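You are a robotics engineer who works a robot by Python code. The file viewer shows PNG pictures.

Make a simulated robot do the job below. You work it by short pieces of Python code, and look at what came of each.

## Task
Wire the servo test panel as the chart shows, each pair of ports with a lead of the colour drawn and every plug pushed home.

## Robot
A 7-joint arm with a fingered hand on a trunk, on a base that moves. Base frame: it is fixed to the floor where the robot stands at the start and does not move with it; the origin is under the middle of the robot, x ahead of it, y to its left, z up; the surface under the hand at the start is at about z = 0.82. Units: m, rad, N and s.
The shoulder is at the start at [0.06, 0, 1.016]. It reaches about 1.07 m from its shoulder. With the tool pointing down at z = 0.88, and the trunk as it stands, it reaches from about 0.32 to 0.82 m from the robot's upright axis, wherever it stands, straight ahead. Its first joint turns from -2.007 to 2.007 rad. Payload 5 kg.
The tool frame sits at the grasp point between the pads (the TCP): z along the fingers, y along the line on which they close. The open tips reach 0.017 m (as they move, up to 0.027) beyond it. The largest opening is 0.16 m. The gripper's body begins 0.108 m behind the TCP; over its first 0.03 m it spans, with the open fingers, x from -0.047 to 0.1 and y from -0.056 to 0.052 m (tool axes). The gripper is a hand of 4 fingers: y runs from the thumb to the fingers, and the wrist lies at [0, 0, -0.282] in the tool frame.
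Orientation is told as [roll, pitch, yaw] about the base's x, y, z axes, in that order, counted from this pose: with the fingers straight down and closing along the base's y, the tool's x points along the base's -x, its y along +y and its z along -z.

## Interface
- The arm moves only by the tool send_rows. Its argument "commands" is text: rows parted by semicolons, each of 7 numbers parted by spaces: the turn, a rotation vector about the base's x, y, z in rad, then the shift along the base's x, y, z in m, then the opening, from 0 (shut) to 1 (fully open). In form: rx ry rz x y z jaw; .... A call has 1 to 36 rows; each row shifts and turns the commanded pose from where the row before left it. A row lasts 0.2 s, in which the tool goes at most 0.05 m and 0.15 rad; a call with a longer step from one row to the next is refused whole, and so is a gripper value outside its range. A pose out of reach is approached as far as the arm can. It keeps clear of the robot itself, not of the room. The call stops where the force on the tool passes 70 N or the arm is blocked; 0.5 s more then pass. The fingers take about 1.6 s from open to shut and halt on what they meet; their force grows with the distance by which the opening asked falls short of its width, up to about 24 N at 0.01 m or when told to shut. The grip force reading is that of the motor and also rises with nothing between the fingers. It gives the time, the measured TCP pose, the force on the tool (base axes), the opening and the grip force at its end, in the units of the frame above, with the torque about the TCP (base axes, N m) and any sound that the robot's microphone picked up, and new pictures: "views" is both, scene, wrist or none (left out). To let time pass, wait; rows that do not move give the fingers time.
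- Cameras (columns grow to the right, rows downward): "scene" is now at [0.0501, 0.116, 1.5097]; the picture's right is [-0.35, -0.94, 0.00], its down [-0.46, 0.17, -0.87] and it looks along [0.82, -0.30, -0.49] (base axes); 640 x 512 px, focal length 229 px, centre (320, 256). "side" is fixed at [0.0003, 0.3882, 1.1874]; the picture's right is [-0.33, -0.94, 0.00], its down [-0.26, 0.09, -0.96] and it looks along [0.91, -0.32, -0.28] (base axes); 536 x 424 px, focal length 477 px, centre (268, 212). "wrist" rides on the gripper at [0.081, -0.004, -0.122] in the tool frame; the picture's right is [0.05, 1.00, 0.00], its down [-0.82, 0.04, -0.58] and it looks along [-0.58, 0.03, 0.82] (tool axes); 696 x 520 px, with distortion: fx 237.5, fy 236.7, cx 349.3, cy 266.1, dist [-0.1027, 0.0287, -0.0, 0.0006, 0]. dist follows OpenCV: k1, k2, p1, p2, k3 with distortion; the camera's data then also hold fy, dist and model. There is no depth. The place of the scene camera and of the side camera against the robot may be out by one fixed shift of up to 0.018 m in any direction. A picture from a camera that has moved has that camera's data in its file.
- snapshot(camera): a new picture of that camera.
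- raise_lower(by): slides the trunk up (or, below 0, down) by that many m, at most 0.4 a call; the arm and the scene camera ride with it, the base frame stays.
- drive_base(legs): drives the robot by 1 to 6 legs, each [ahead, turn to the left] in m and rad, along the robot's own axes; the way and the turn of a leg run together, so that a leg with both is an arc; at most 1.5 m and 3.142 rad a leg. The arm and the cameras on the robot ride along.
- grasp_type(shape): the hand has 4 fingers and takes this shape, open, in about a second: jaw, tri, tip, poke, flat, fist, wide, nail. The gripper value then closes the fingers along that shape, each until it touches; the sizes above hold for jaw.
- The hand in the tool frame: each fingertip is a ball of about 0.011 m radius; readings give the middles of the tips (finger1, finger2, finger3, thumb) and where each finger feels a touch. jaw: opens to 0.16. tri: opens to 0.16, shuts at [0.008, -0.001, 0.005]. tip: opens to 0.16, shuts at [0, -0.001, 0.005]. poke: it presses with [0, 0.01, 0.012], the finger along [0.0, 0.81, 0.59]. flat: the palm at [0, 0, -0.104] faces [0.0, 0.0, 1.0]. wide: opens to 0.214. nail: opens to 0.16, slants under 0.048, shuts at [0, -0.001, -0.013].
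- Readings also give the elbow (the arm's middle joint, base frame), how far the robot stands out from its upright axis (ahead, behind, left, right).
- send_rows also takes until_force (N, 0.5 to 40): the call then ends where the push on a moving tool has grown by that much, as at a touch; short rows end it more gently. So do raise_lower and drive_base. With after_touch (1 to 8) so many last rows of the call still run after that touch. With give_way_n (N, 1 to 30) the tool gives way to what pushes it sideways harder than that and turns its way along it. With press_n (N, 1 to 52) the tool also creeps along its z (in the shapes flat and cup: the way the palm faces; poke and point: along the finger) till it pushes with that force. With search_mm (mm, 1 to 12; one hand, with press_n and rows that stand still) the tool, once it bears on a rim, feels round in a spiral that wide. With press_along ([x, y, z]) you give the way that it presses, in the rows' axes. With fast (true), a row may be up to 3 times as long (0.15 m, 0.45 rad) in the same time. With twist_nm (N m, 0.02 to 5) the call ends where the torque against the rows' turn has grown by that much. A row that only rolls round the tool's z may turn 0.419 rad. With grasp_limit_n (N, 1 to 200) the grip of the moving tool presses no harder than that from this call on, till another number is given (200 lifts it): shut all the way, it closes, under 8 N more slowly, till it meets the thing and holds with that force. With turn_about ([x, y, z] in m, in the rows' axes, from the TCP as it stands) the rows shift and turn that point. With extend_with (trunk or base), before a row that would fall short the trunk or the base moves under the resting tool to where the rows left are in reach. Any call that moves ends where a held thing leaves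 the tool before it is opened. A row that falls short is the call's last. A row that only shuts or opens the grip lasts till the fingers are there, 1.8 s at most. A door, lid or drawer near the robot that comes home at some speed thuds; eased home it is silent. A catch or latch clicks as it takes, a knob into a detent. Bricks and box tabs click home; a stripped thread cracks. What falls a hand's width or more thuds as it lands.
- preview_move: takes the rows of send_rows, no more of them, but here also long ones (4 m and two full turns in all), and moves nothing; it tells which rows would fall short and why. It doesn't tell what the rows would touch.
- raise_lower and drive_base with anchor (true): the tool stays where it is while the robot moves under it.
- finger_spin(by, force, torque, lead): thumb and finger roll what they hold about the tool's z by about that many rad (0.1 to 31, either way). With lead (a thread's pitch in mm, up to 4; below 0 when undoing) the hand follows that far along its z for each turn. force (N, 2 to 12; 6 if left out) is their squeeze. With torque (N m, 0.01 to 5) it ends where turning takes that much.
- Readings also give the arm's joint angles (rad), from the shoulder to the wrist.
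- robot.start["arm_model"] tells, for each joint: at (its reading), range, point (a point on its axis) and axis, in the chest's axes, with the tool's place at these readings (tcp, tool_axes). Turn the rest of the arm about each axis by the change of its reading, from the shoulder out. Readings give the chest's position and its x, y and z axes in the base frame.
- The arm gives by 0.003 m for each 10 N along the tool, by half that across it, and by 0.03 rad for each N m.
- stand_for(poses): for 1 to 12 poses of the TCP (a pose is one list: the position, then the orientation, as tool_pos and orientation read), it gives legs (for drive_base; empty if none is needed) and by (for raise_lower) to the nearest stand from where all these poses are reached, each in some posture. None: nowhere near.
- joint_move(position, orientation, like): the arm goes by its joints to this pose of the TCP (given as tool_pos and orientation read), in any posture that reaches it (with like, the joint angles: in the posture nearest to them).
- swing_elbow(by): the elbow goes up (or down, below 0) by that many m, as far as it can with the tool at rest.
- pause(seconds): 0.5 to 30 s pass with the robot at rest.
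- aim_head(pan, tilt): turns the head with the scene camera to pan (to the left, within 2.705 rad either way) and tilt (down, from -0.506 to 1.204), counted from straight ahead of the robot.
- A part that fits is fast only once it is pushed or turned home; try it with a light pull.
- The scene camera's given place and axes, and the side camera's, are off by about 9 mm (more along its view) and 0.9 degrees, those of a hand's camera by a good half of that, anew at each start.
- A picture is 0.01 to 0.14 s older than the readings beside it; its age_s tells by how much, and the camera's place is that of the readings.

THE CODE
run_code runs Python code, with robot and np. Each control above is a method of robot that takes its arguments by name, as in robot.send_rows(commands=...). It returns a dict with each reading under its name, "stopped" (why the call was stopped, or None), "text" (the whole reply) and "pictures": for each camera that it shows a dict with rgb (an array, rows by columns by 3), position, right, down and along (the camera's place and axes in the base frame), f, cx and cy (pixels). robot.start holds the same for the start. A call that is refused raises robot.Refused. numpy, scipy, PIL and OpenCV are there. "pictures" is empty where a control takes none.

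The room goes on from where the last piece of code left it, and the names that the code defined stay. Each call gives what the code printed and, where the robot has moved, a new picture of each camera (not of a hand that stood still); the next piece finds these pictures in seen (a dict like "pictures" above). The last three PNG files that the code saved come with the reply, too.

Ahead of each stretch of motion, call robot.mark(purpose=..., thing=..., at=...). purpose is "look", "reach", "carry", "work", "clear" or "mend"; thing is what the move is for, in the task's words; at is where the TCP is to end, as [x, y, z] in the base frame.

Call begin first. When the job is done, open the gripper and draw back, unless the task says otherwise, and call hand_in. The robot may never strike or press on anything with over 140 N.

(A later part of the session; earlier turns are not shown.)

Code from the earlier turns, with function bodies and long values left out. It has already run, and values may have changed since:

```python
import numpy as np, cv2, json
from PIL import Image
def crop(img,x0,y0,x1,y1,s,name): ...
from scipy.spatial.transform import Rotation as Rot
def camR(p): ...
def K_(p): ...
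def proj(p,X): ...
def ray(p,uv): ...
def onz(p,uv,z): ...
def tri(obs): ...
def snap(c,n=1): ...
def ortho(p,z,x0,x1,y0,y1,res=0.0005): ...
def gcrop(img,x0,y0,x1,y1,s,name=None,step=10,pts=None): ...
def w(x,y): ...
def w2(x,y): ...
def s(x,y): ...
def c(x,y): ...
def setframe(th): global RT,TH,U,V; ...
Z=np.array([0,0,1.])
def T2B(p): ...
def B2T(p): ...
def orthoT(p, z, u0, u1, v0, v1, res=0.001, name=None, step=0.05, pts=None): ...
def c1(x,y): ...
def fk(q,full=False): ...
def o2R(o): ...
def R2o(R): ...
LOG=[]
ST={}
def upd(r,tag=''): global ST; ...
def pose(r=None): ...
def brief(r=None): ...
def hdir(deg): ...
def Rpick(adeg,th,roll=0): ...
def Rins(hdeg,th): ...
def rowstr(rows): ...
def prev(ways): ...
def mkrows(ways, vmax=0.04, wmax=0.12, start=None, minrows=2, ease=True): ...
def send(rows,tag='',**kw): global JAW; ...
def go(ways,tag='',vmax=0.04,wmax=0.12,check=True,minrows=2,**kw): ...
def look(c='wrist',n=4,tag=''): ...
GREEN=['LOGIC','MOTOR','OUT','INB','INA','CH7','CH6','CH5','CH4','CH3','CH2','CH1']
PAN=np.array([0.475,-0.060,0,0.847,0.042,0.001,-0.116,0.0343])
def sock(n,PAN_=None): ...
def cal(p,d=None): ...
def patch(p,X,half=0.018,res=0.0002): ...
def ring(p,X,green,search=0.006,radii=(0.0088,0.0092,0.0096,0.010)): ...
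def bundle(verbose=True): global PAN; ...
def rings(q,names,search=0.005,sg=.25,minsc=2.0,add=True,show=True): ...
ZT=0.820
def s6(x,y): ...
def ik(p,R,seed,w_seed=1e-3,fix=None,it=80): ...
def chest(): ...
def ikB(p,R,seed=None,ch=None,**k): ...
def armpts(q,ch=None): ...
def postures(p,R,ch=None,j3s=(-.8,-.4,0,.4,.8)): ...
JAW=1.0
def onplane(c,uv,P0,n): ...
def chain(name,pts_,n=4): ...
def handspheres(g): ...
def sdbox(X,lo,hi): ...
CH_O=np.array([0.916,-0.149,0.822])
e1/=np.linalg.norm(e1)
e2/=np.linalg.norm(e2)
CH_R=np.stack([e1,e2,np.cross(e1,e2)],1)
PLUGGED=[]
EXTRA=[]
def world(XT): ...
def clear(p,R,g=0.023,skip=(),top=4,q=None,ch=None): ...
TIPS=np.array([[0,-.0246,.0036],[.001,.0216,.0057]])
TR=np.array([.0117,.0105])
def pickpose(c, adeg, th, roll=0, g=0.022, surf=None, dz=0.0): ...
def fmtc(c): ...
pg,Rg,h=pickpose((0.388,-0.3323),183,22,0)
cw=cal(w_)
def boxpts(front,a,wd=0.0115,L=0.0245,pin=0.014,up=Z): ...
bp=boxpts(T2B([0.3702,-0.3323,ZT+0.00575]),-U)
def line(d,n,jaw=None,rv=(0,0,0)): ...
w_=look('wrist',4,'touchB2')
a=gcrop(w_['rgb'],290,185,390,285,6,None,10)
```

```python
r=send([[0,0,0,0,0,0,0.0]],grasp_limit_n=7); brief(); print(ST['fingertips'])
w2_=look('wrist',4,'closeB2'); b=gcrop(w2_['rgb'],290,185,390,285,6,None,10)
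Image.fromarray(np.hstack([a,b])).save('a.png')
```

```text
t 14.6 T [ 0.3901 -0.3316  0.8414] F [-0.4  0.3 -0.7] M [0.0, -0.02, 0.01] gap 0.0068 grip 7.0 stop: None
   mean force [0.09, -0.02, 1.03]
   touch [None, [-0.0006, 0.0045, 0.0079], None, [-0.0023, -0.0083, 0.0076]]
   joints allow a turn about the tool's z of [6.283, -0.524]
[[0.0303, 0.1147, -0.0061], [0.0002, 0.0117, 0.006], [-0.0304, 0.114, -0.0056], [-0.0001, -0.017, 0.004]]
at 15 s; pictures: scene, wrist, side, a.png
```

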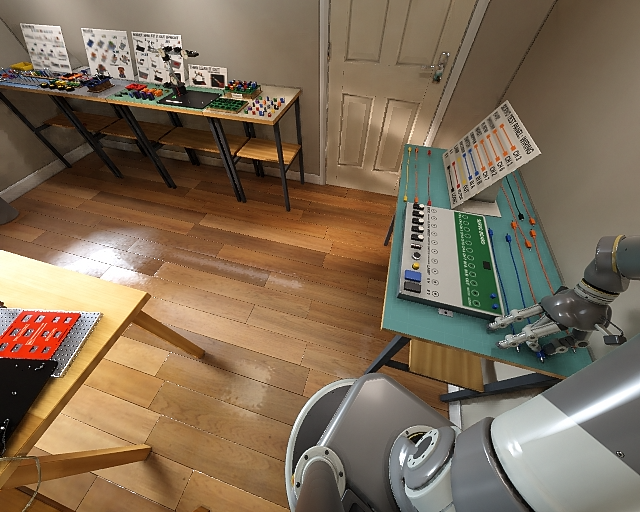

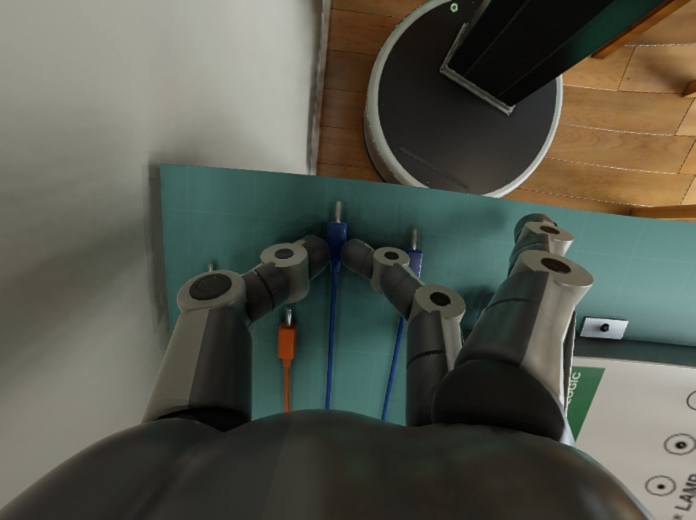

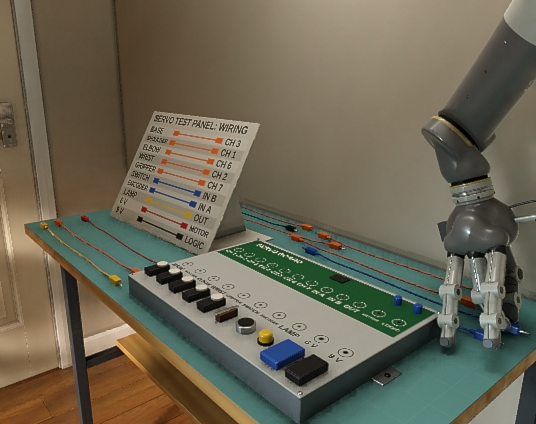

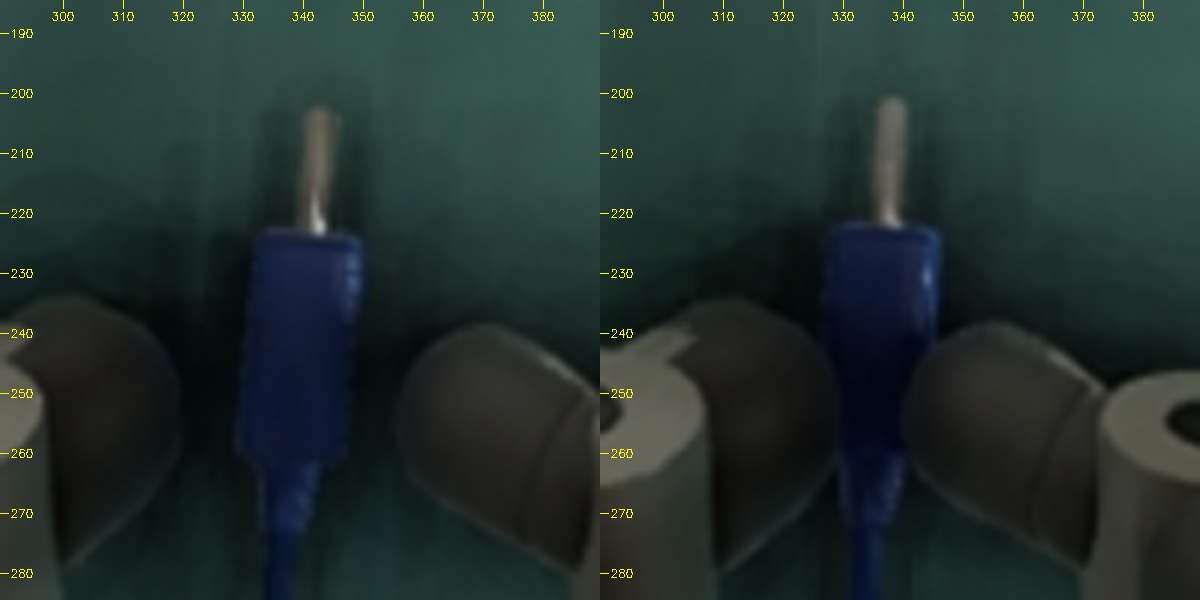

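```python
robot.mark(purpose='carry',thing='near plug of the outer blue lead',at=list(pose()[0]+Z*0.03))
r=send(line(Z*0.006,2)+line(Z*0.024,3)); brief(); print(ST['fingertips'])
w3_=look('wrist',4,'liftB2'); a=gcrop(w3_['rgb'],290,185,390,285,6,None,10)
Image.fromarray(np.hstack([b,a])).save('a.png')
```

```text
t 16.6 T [ 0.3897 -0.3312  0.8714] F [-0.4  0.3 -0.5] M [-0.01, 0.01, -0.02] gap 0.0001 grip 3.1 stop: stopped in row 5: the held thing left the tool; the commanded pose is now the measured one
   joints allow a turn about the tool's z of [6.283, -0.524]
   stopped in row 5 the held thing left the tool; the commanded pose is now the measured one
[[0.0301, 0.1228, -0.0132], [0.0, 0.0079, 0.0073], [-0.0304, 0.1236, -0.0125], [0.0002, -0.0131, 0.0045]]
at 17 s; pictures: scene, wrist, side, a.png
```

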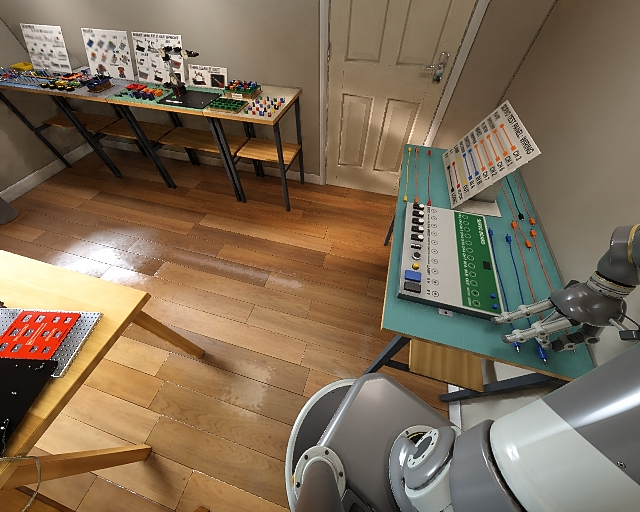

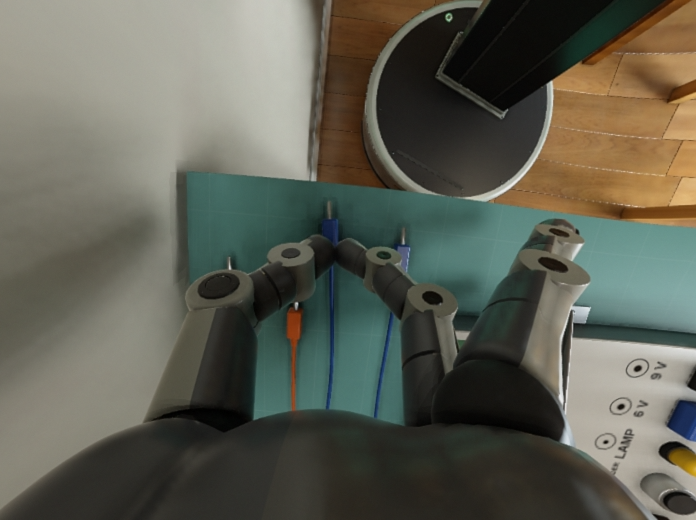

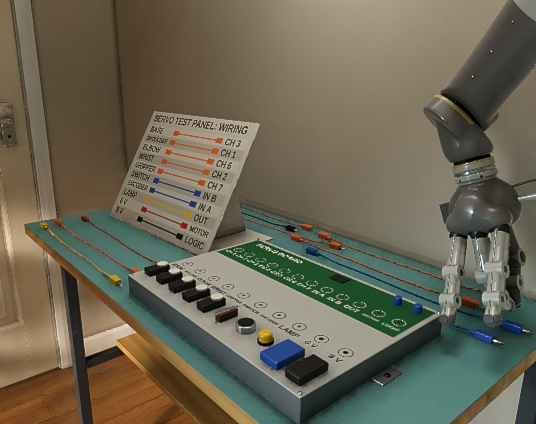

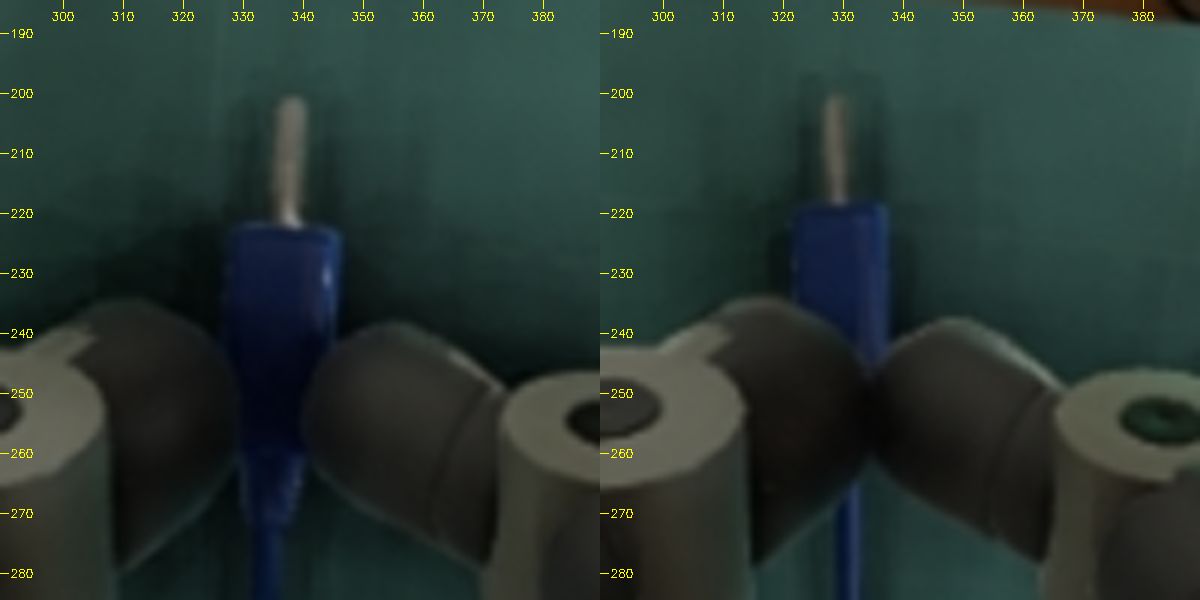

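```python
ZT=0.8212
cw=cal(w3_)
print(B2T(onz(cw,[(329,200.3)],ZT+.006)),B2T(onz(cw,[(321.5,218.8),(337.2,218.4)],ZT+.012)))
fr=B2T(onz(cw,[(329.4,218.6)],ZT+.012))[0]; tp=B2T(onz(cw,[(329,200.3)],ZT+.006))[0]
a_=(tp-fr)[:2]; a_/=np.linalg.norm(a_); ang=np.degrees(np.arctan2(a_[1],a_[0]))%360; cpin=fr[:2]-a_*0.016; print(ang,cpin)
Rg=Rpick(ang,0); pg=T2B([cpin[0],cpin[1],ZT+0.002])+Rg[:,1]*0.003
robot.mark(purpose='mend',thing='near plug of the outer blue lead',at=list(pg))
r=upd(robot.grasp_type(shape='nail')); JAW=1.0
p,R=pose()
rows=mkrows([(pg+Z*0.035,Rg,0.14)],wmax=0.05)
r=send(rows+line(-Z*0.025,4,0.14)); brief(); print(ST['fingertips'],ST['orientation'],R2o(Rg))
w_=look('wrist',4,'nailpreB2'); gcrop(w_['rgb'],270,200,400,310,7,'a.png',10)
```

```text
[[ 0.355  -0.3425  0.8272]] [[ 0.3696 -0.3468  0.8332]
 [ 0.3683 -0.3348  0.8332]]
187.10317159785174 [ 0.3848 -0.3387]
t 20.8 T [ 0.3839 -0.3356  0.8342] F [-0.   0.2 -0.4] M [-0.03, 0.0, -0.01] gap 0.0234 grip 0.0 stop: None
   joints allow a turn about the tool's z of [6.283, -0.349]
[[0.0298, 0.1201, -0.0098], [-0.001, 0.019, -0.0125], [-0.0306, 0.121, -0.0109], [-0.0012, -0.0259, -0.0156]] [0.006, 0.002, 0.503] [0.     0.     0.4992]
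at 21 s; pictures: scene, wrist, side, a.png
```

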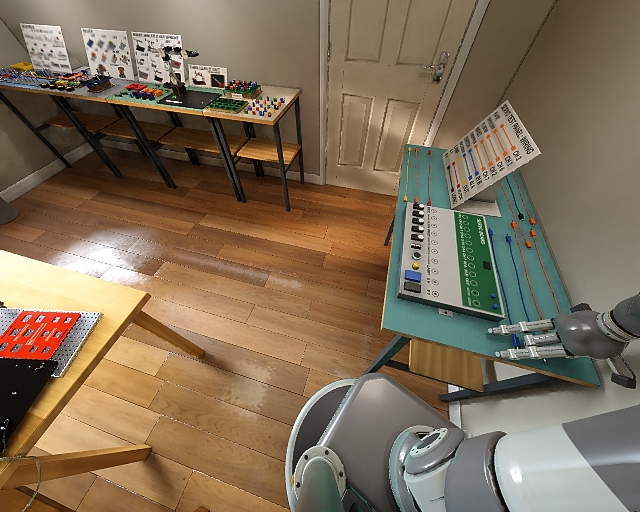

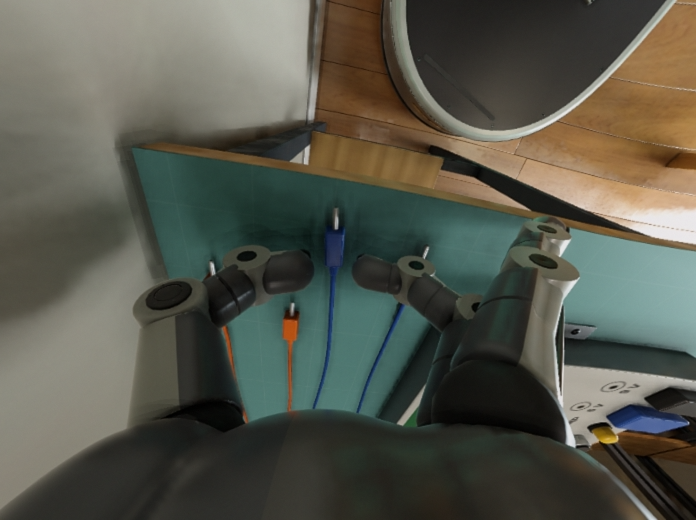

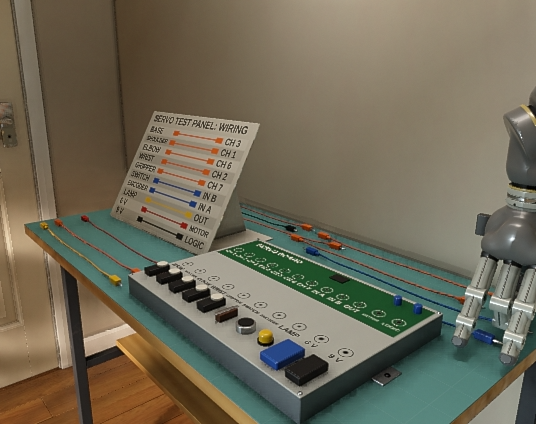

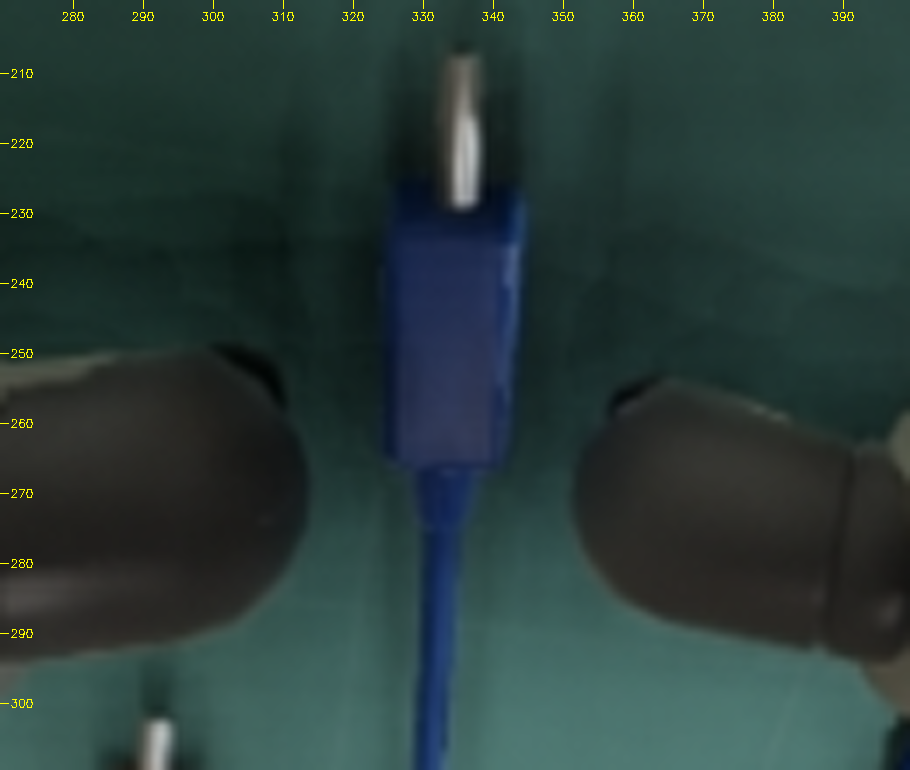

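```python
p,R=pose(); Rg=Rpick(ang,0,-1.5); rv=Rot.from_matrix(Rg@R.T).as_rotvec()
r=send(line(-Z*0.008,2,None,rv)+line(-Z*0.010,4),until_force=3); brief(); print(ST['fingertips'])
r=send([[0,0,0,0,0,0,0.0]]*2,grasp_limit_n=5,press_n=3); brief(); print(ST['fingertips'])
w2_=look('wrist',4,'nailcloseB2'); b=gcrop(w2_['rgb'],290,190,390,300,6,'a.png',10)
```

```text
t 22.4 T [ 0.3859 -0.3361  0.8208] F [-0.  -2.5  1. ] M [0.05, -0.01, -0.02] gap 0.0221 grip 0.0 stop: stopped in row 5: the force on the tool changed by as much as was asked; the commanded pose now lies on the row's line, as far along as the tool got
   touch [None, [-0.0024, 0.0525, -0.0097], None, None]
   joints allow a turn about the tool's z of [6.283, -0.873]
   stopped in row 5 the force on the tool changed by as much as was asked; the commanded pose now lies on the row's line, as far along as the tool got
[[0.0303, 0.1246, -0.0155], [0.0002, 0.0219, -0.0124], [-0.0298, 0.1238, -0.0148], [-0.0005, -0.0246, -0.0143]]
t 24.2 T [ 0.384  -0.3323  0.8213] F [0.3 2.7 5.5] M [0.51, 0.26, 0.02] gap 0.0084 grip 5.0 stop: None
   mean force [-0.86, 2.37, 4.53]
   touch [[0.0304, 0.1116, 0.0042], [-0.0004, 0.0039, -0.0111], [-0.0305, 0.1107, 0.0039], [-0.0001, -0.0079, -0.0113]]
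   joints allow a turn about the tool's z of [6.283, -0.873]
[[0.0306, 0.1106, -0.005], [-0.0002, 0.0136, -0.0121], [-0.0299, 0.1114, -0.0036], [0.0005, -0.018, -0.0144]]
at 24 s; pictures: scene, wrist, side, a.png
```

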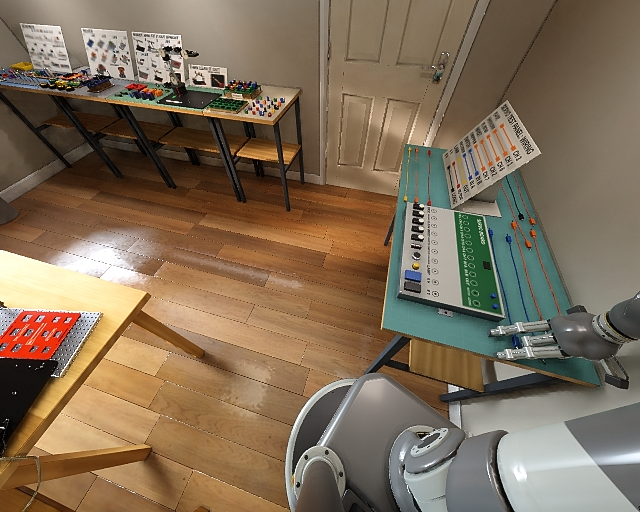

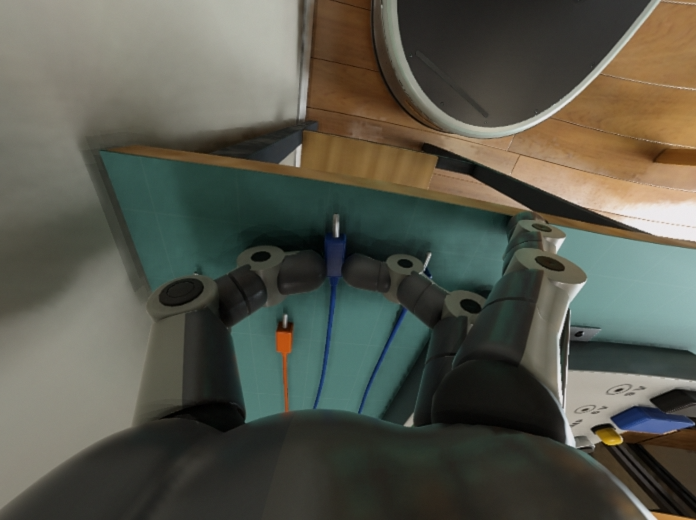

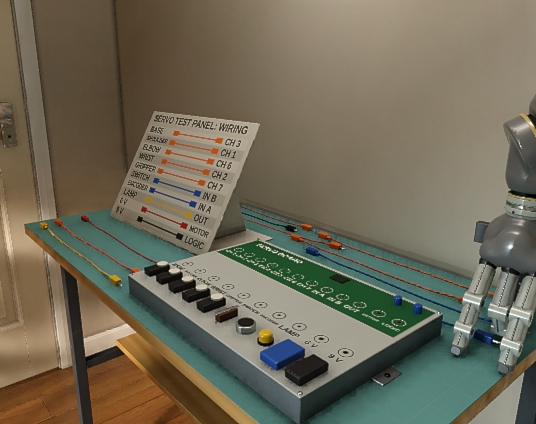

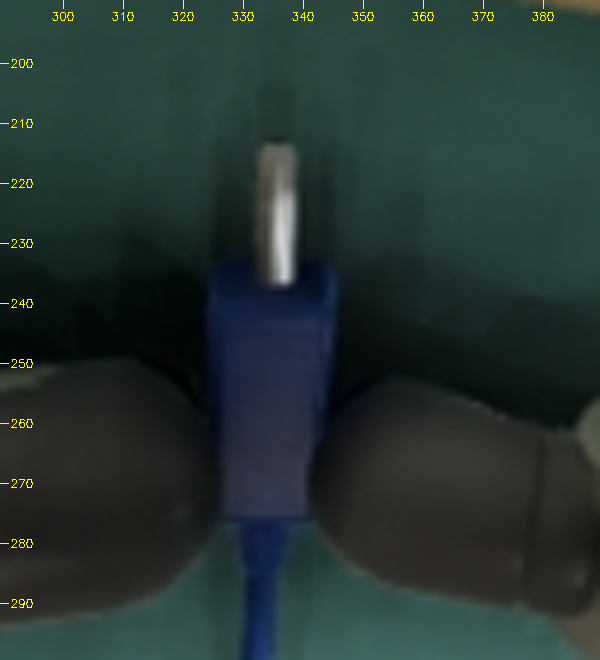

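```python
robot.mark(purpose='carry',thing='near plug of the outer blue lead',at=list(pose()[0]+Z*0.03))
r=send(line(Z*0.032,4)); brief(); print(ST['fingertips'])
w3_=look('wrist',2,'nailliftB2'); a=gcrop(w3_['rgb'],290,190,390,300,6,None,10)
Image.fromarray(np.hstack([b,a])).save('a.png')
```

```text
t 25.4 T [ 0.3839 -0.3353  0.8512] F [0.4 0.3 0.7] M [-0.03, 0.02, -0.03] gap 0.0083 grip 4.7 stop: None
   touch [None, [0.0004, 0.0039, -0.0108], None, [-0.0003, -0.0078, -0.0121]]
   joints allow a turn about the tool's z of [6.283, -0.349]
[[0.0306, 0.0995, 0.0014], [-0.0002, 0.0136, -0.0121], [-0.03, 0.0991, 0.0018], [0.0005, -0.018, -0.0144]]
at 25 s; pictures: scene, wrist, side, a.png
```

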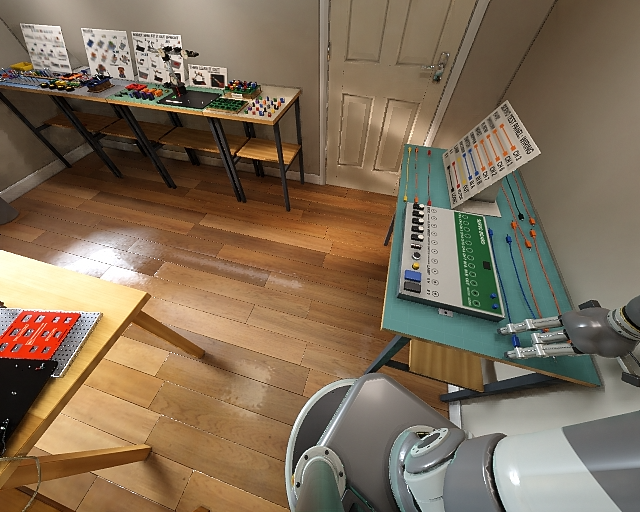

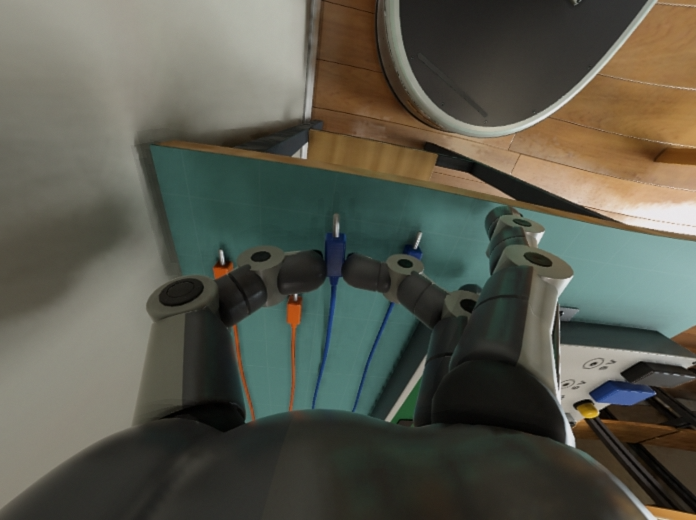

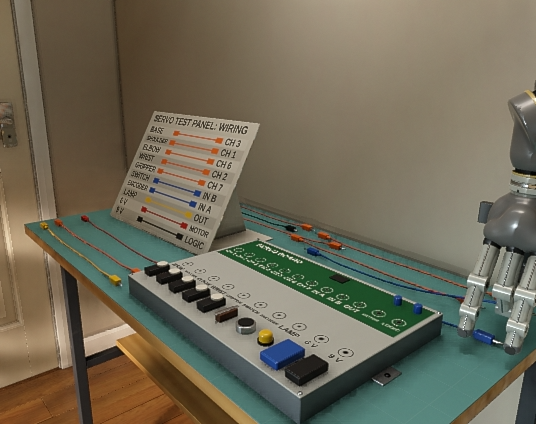

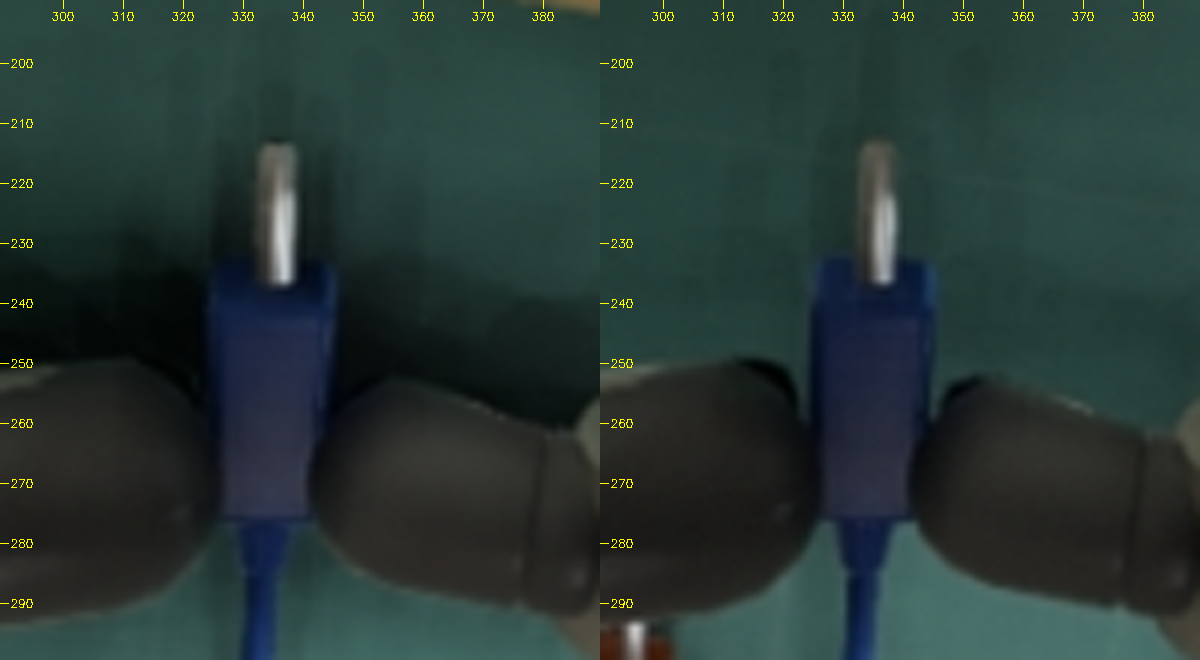

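```python
r=upd(robot.pause(seconds=1.5)); brief(); print(ST['fingertips'])
w4_=look('wrist',2,'nailliftB2b'); b=gcrop(w4_['rgb'],290,190,390,300,6,None,10)
Image.fromarray(np.hstack([a,b])).save('a.png')
print(LOG[-2][1]['text'])
```

```text
t 26.9 T [ 0.3838 -0.335   0.851 ] F [ 0.4 -0.3 -0.7] M [-0.01, -0.01, -0.01] gap 0.0083 grip 4.9 stop: None
   mean force [0.02, 0.04, -0.26]
   touch [None, [0.0, 0.0038, -0.01], None, [-0.0007, -0.0084, -0.012]]
[[0.0306, 0.0995, 0.0014], [-0.0002, 0.0136, -0.0121], [-0.03, 0.0991, 0.0018], [0.0005, -0.018, -0.0144]]
time_s: 25.4
tool_pos: [0.4801, -0.1713, 0.8512]
orientation: [0.021, -0.004, 0.496]
contact_force: [0.3, 0.4, 0.7]
moment: [-0.03, 0.02, -0.03]
finger_gap: 0.0083
grasp_force: 4.7
shape: nail
fingertips: [[0.0306, 0.0995, 0.0014], [-0.0002, 0.0136, -0.0121], [-0.03, 0.0991, 0.0018], [0.0005, -0.018, -0.0144]]
touch: [-, [0.0004, 0.0039, -0.0108], -, [-0.0003, -0.0078, -0.0121]]
joint angles: [0.445, 0.284, 0.054, 2.051, -0.253, 0.956, -2.714]
elbow: [0.1924, -0.0612, 1.3758]
joints allow a turn about the tool's z of: [6.283, -0.349]
trunk travel left (down, up): [-0.625, 0.365]
robot x, y, heading: [0.0003, 0.0011, -0.001]
stands out: [0.548, 0.302, 0.345, 0.345]
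chest position: [0.0, 0.0, 1.0164]
chest axes: [[1.0, -0.0001, -0.0001], [0.0001, 1.0, 0.0], [0.0001, 0.0, 1.0]]
head pan, tilt: [0.649, 0.949]
at 27 s; pictures: scene, wrist, side, a.png
```

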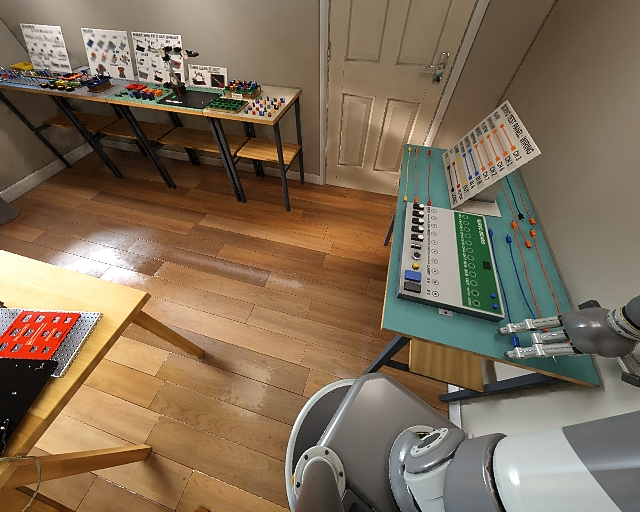

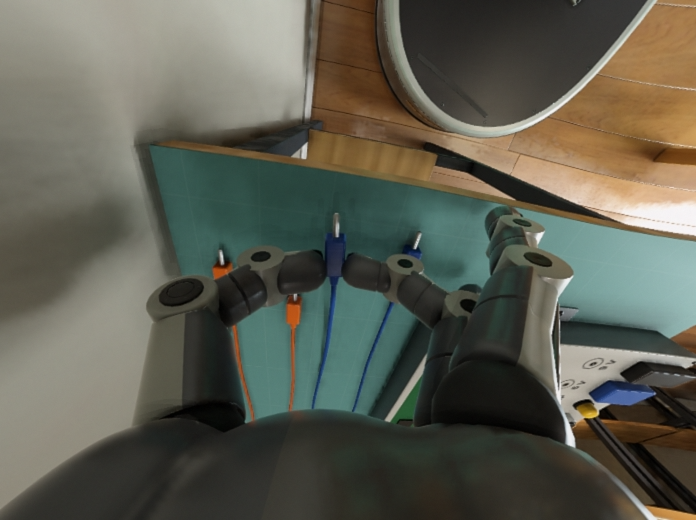

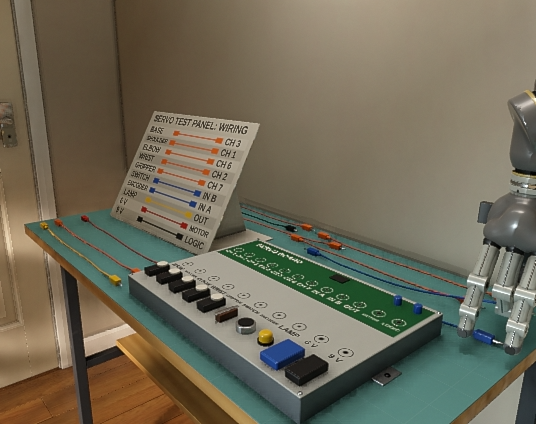

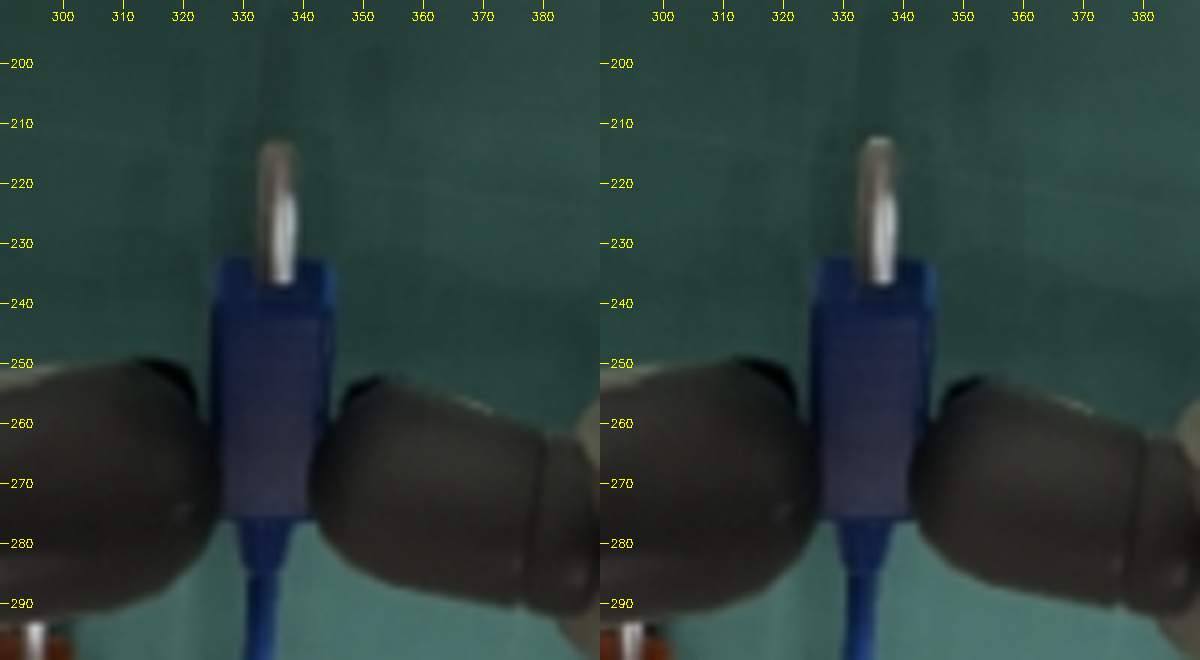

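```python
r=send([[0,0,0,0,0,0,0.0]]*3,grasp_limit_n=12); brief(); print(ST['fingertips'])
w4_=look('wrist',2,'nail12'); a=gcrop(w4_['rgb'],290,190,390,300,6,None,10)
Image.fromarray(np.hstack([b,a])).save('a.png')
```

```text
t 27.8 T [ 0.3838 -0.335   0.851 ] F [-0.3  0.6 -0.2] M [0.03, -0.02, 0.02] gap 0.0066 grip 12.3 stop: None
   mean force [-0.06, 0.08, -0.17]
   touch [None, [0.0011, 0.0042, -0.0107], None, [-0.0004, -0.0075, -0.0111]]
   joints allow a turn about the tool's z of [6.283, -0.349]
[[0.0302, 0.0944, 0.0043], [0.0006, 0.0113, -0.013], [-0.0307, 0.0949, 0.0041], [-0.0001, -0.0168, -0.0139]]
at 28 s; pictures: scene, wrist, side, a.png
```

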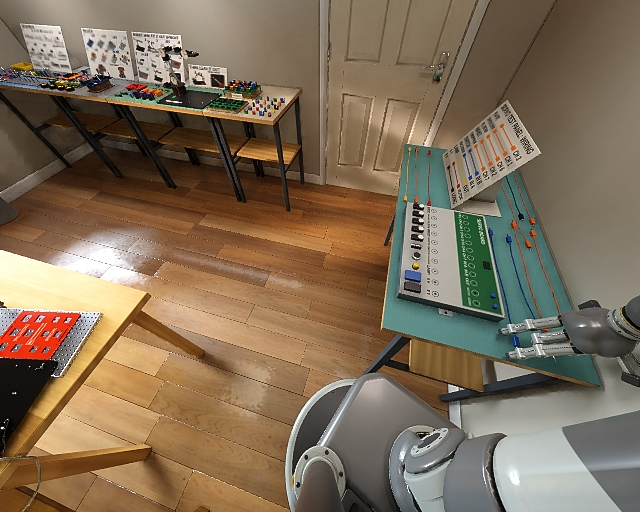

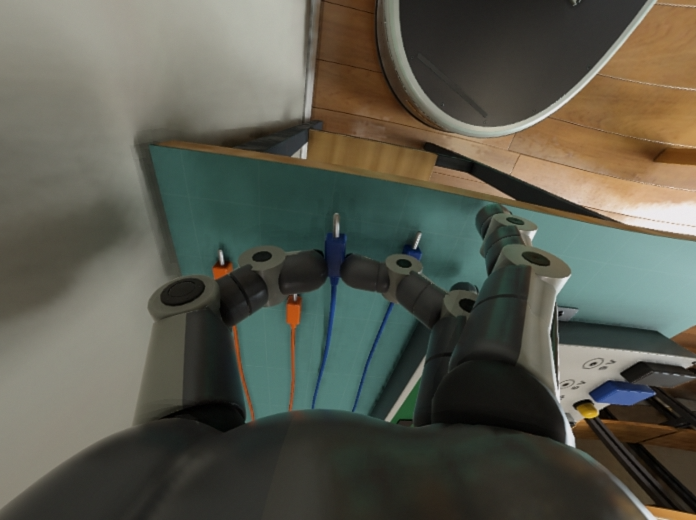

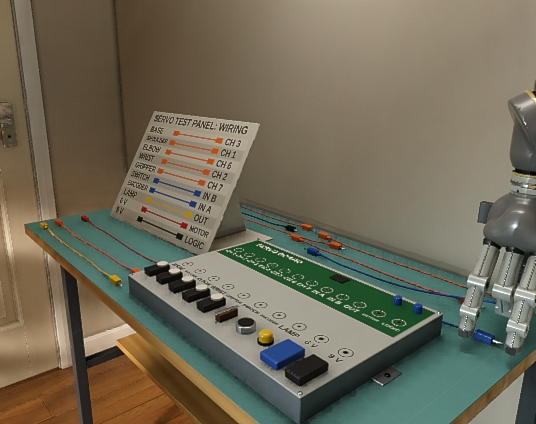

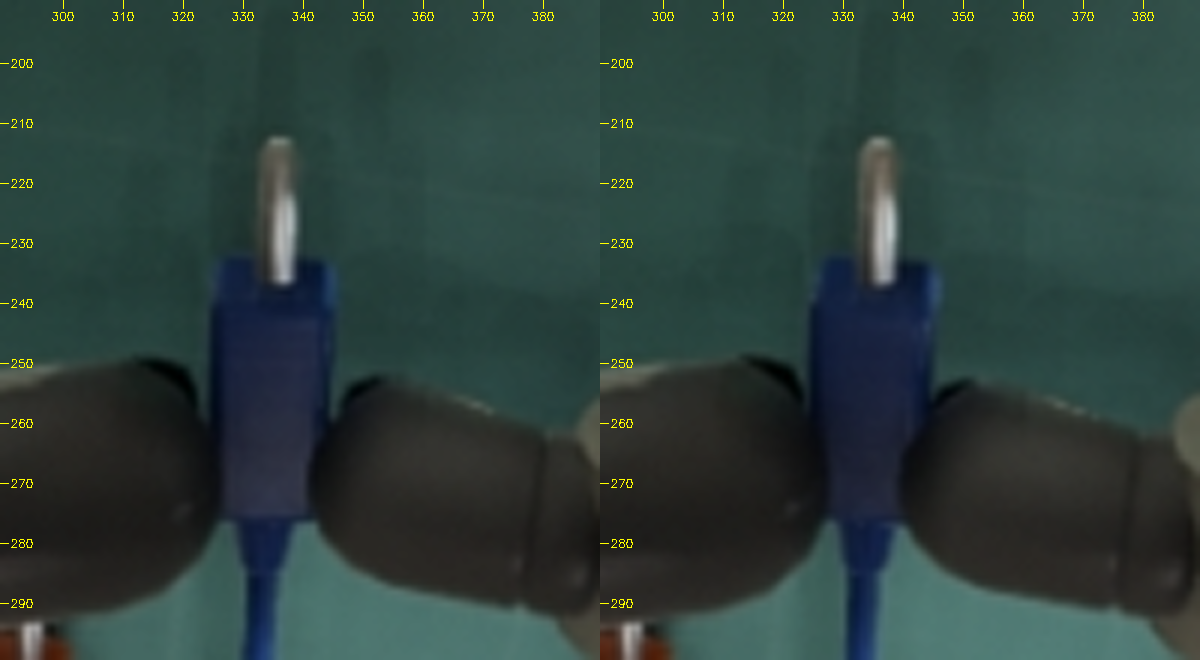

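```python
r=send([[0,0,0,0,0,0,0.028]]*4); brief(); print(ST['fingertips'])
```

```text
t 29.1 T [ 0.3838 -0.335   0.851 ] F [ 0.5 -0.4  0. ] M [0.01, 0.01, 0.03] gap 0.0062 grip 4.5 stop: None
   mean force [0.22, 0.09, -0.1]
   touch [None, [0.0001, 0.0037, -0.0108], None, [0.0002, -0.0076, -0.0097]]
   joints allow a turn about the tool's z of [6.283, -0.349]
[[0.0302, 0.0982, 0.0034], [0.0002, 0.013, -0.0118], [-0.0299, 0.0983, 0.0032], [0.0004, -0.0173, -0.0119]]
at 29 s; pictures: scene, wrist, side
```

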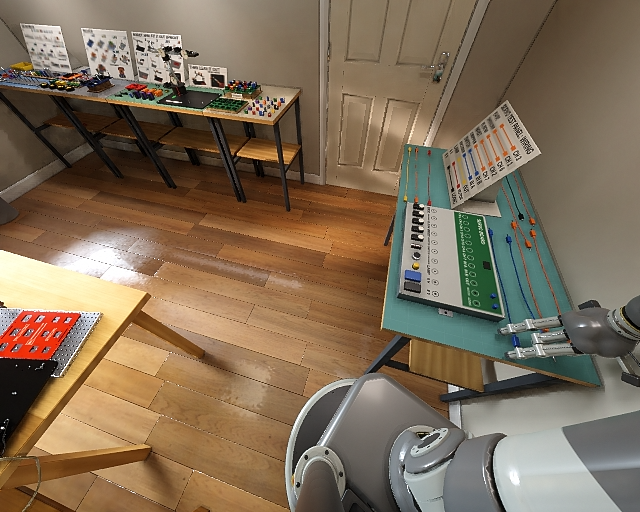

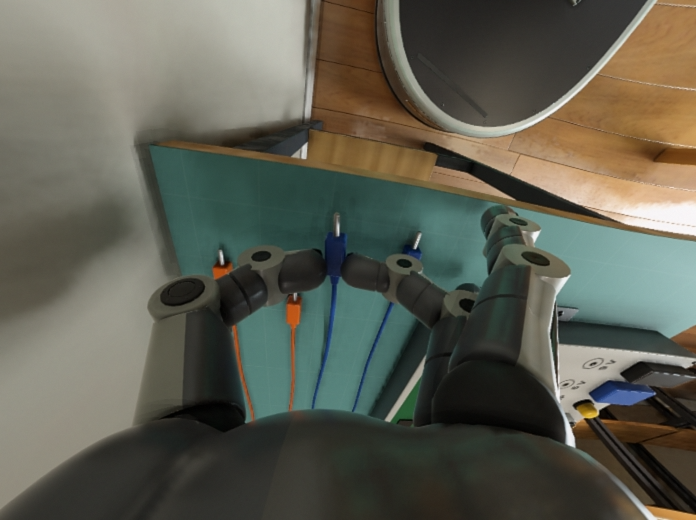

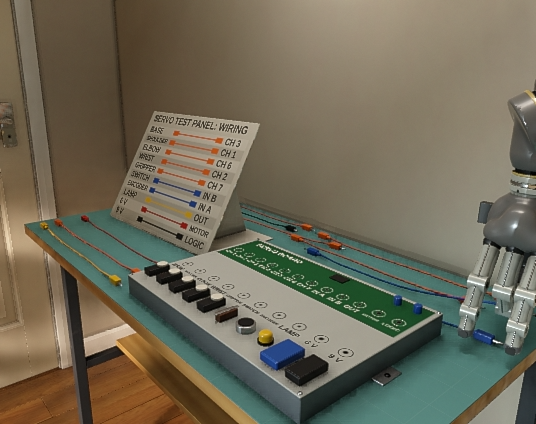

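```python
w4_=look('wrist',3,'held'); cw=cal(w4_); p,R=pose()
for nm,uv,z in (('tip',(336,212.3),-.0055),('front top',(335,242),-.0113),('front bottom',(335.3,232.5),.0003),('rear top',(333.3,276),-.0113),('boot end',(333,284.5),-.0055)):
    print(nm,(onplane(cw,[uv],p+R[:,2]*z,R[:,2])[0]-p)@R)
APEX=np.array([0.4448,-0.2457]); ZP=PAN[3]
PIN_N=np.array([0,-0.002,-0.012])   # pinch in the tool frame, nail shape
ad=203; Rc=Rpick(ad,0,-5); a_=B2T(hdir(ad))[:2]
edge=APEX+np.array([0,0.003]); pin_xy=edge+a_*0.0115
pc=T2B([pin_xy[0],pin_xy[1],ZP+0.016])-Rc@PIN_N
robot.mark(purpose='carry',thing='near plug of the outer blue lead',at=list(pc))
go([(p+Z*0.012,None,0.0),(pc,Rc,0.0)],vmax=0.02,wmax=0.06,grasp_limit_n=5)
print(B2T(pose()[0]-pc),ST['fingertips'])
w_=look('wrist',3,'overcorner'); s_=look('side',3,'overcorner')
a=gcrop(w_['rgb'],270,190,400,320,6,None,10,proj(cal(w_),T2B([[*APEX,ZP]]))); b=gcrop(s_['rgb'],406,240,536,370,6,None,10)
Image.fromarray(np.hstack([a,b])).save('a.png')
```

```text
tip [ 0.0309 -0.0013 -0.0055]
front top [ 0.0156 -0.0014 -0.0113]
front bottom [ 0.0157 -0.0018  0.0003]
rear top [-0.0082 -0.0022 -0.0113]
boot end [-0.0197 -0.0027 -0.0055]
t 31.2 T [ 0.4355 -0.246   0.8598] F [-0.4 -0.1  0. ] M [0.01, -0.07, -0.01] gap 0.0062 grip 5.3 stop: None
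   touch [None, [-0.0003, 0.0041, -0.0105], None, [-0.0004, -0.0077, -0.0099]]
   joints allow a turn about the tool's z of [6.283, -0.175]
[ 0.0025 -0.0016  0.0002] [[0.0301, 0.0998, 0.0019], [0.0002, 0.013, -0.0118], [-0.0298, 0.1001, 0.002], [0.0004, -0.0173, -0.0119]]
at 31 s; pictures: scene, wrist, side, a.png
```

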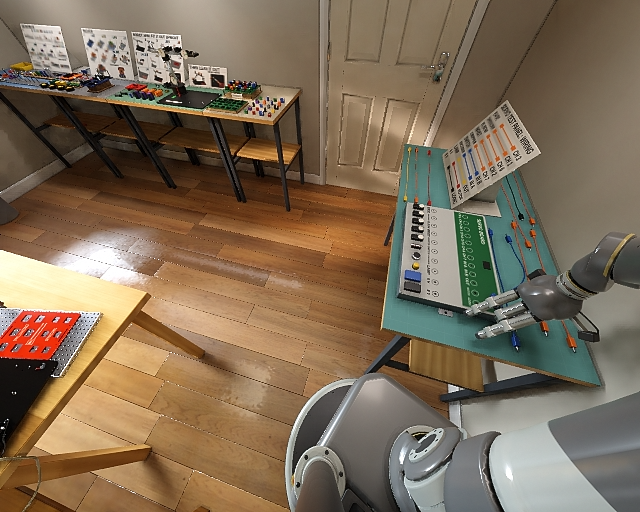

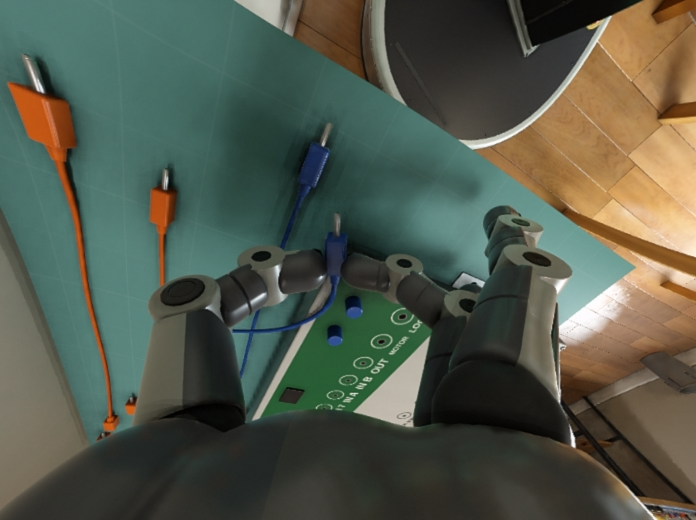

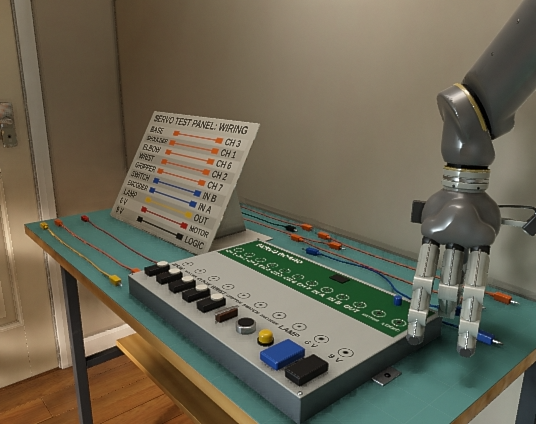

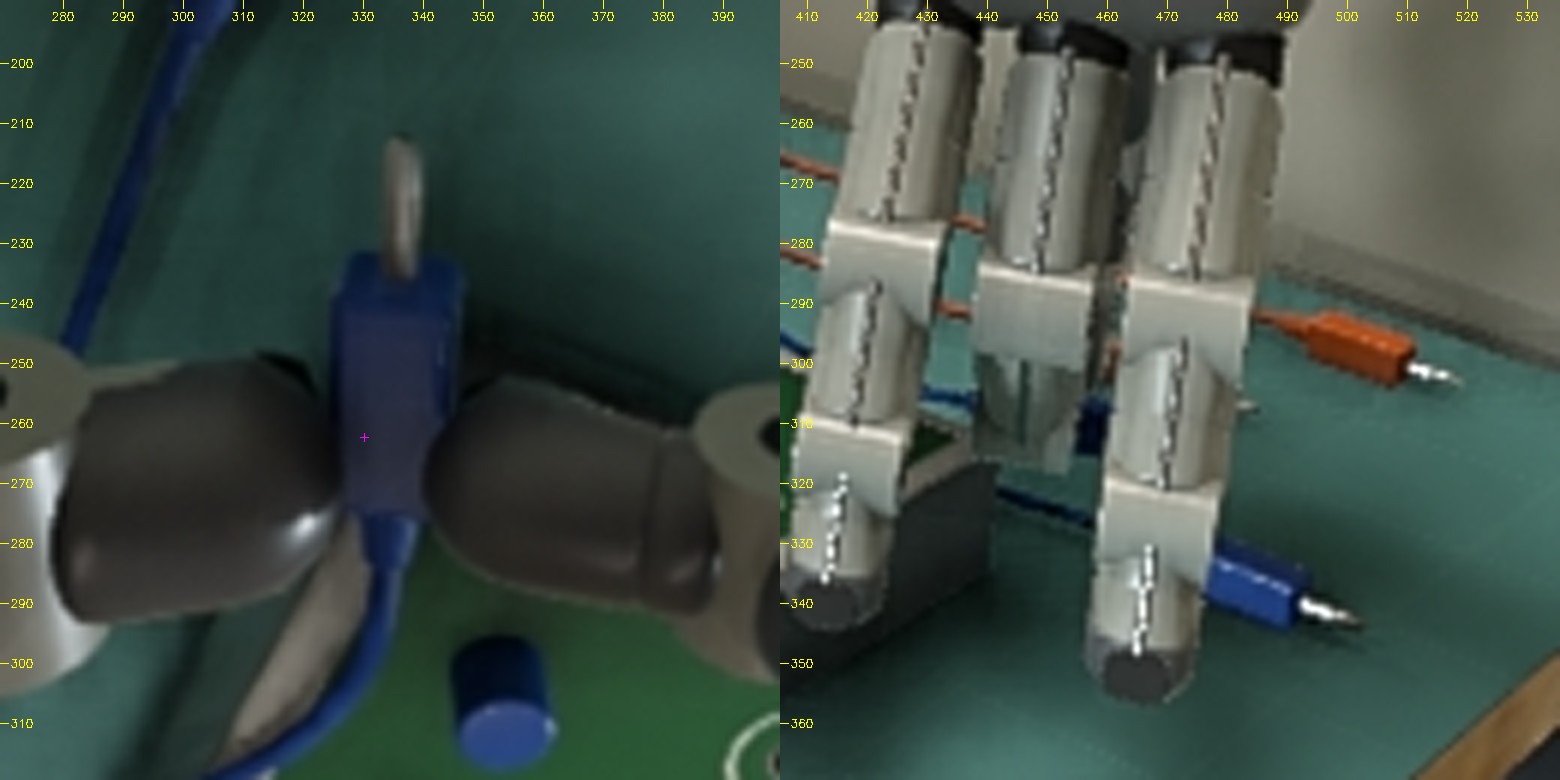

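```python
rings(w_,GREEN[:4]); 
pin_xy=edge+a_*0.015
pc=T2B([pin_xy[0],pin_xy[1],ZP+0.011])-Rc@PIN_N
robot.mark(purpose='work',thing='near plug of the outer blue lead',at=list(pc-Z*0.014))
p,R=pose()
r=send(line(pc-p,2)+line(-Z*0.008,3),until_force=5); brief(); print(B2T(pose()[0]-pc))
w2_=look('wrist',3,'pivot1'); s2_=look('side',3,'pivot1')
a=gcrop(w2_['rgb'],280,190,390,320,6,None,10,proj(cal(w2_),T2B([[*APEX,ZP]]))); b=gcrop(s2_['rgb'],420,285,490,350,12,None,10)
Image.fromarray(np.hstack([a,b])).save('a.png')
```

```text
wrist overcorner LOGIC 0.6 4.1 (24,9.2); MOTOR 1.5 4.1 (29,9.2); OUT 3.2 4.2 (25,9.2); INB 3.2 4.2 (21,9.2)
t 32.6 T [ 0.4271 -0.2441  0.8472] F [-0.6 -0.2  1.2] M [0.01, -0.03, 0.02] gap 0.0068 grip 5.1 stop: None
   touch [None, [-0.001, 0.0041, -0.0109], None, [0.0, -0.0079, -0.0116]]
   joints allow a turn about the tool's z of [6.283, -0.698]
[-0.0027  0.0016 -0.0074]
at 33 s; pictures: scene, wrist, side, a.png
```

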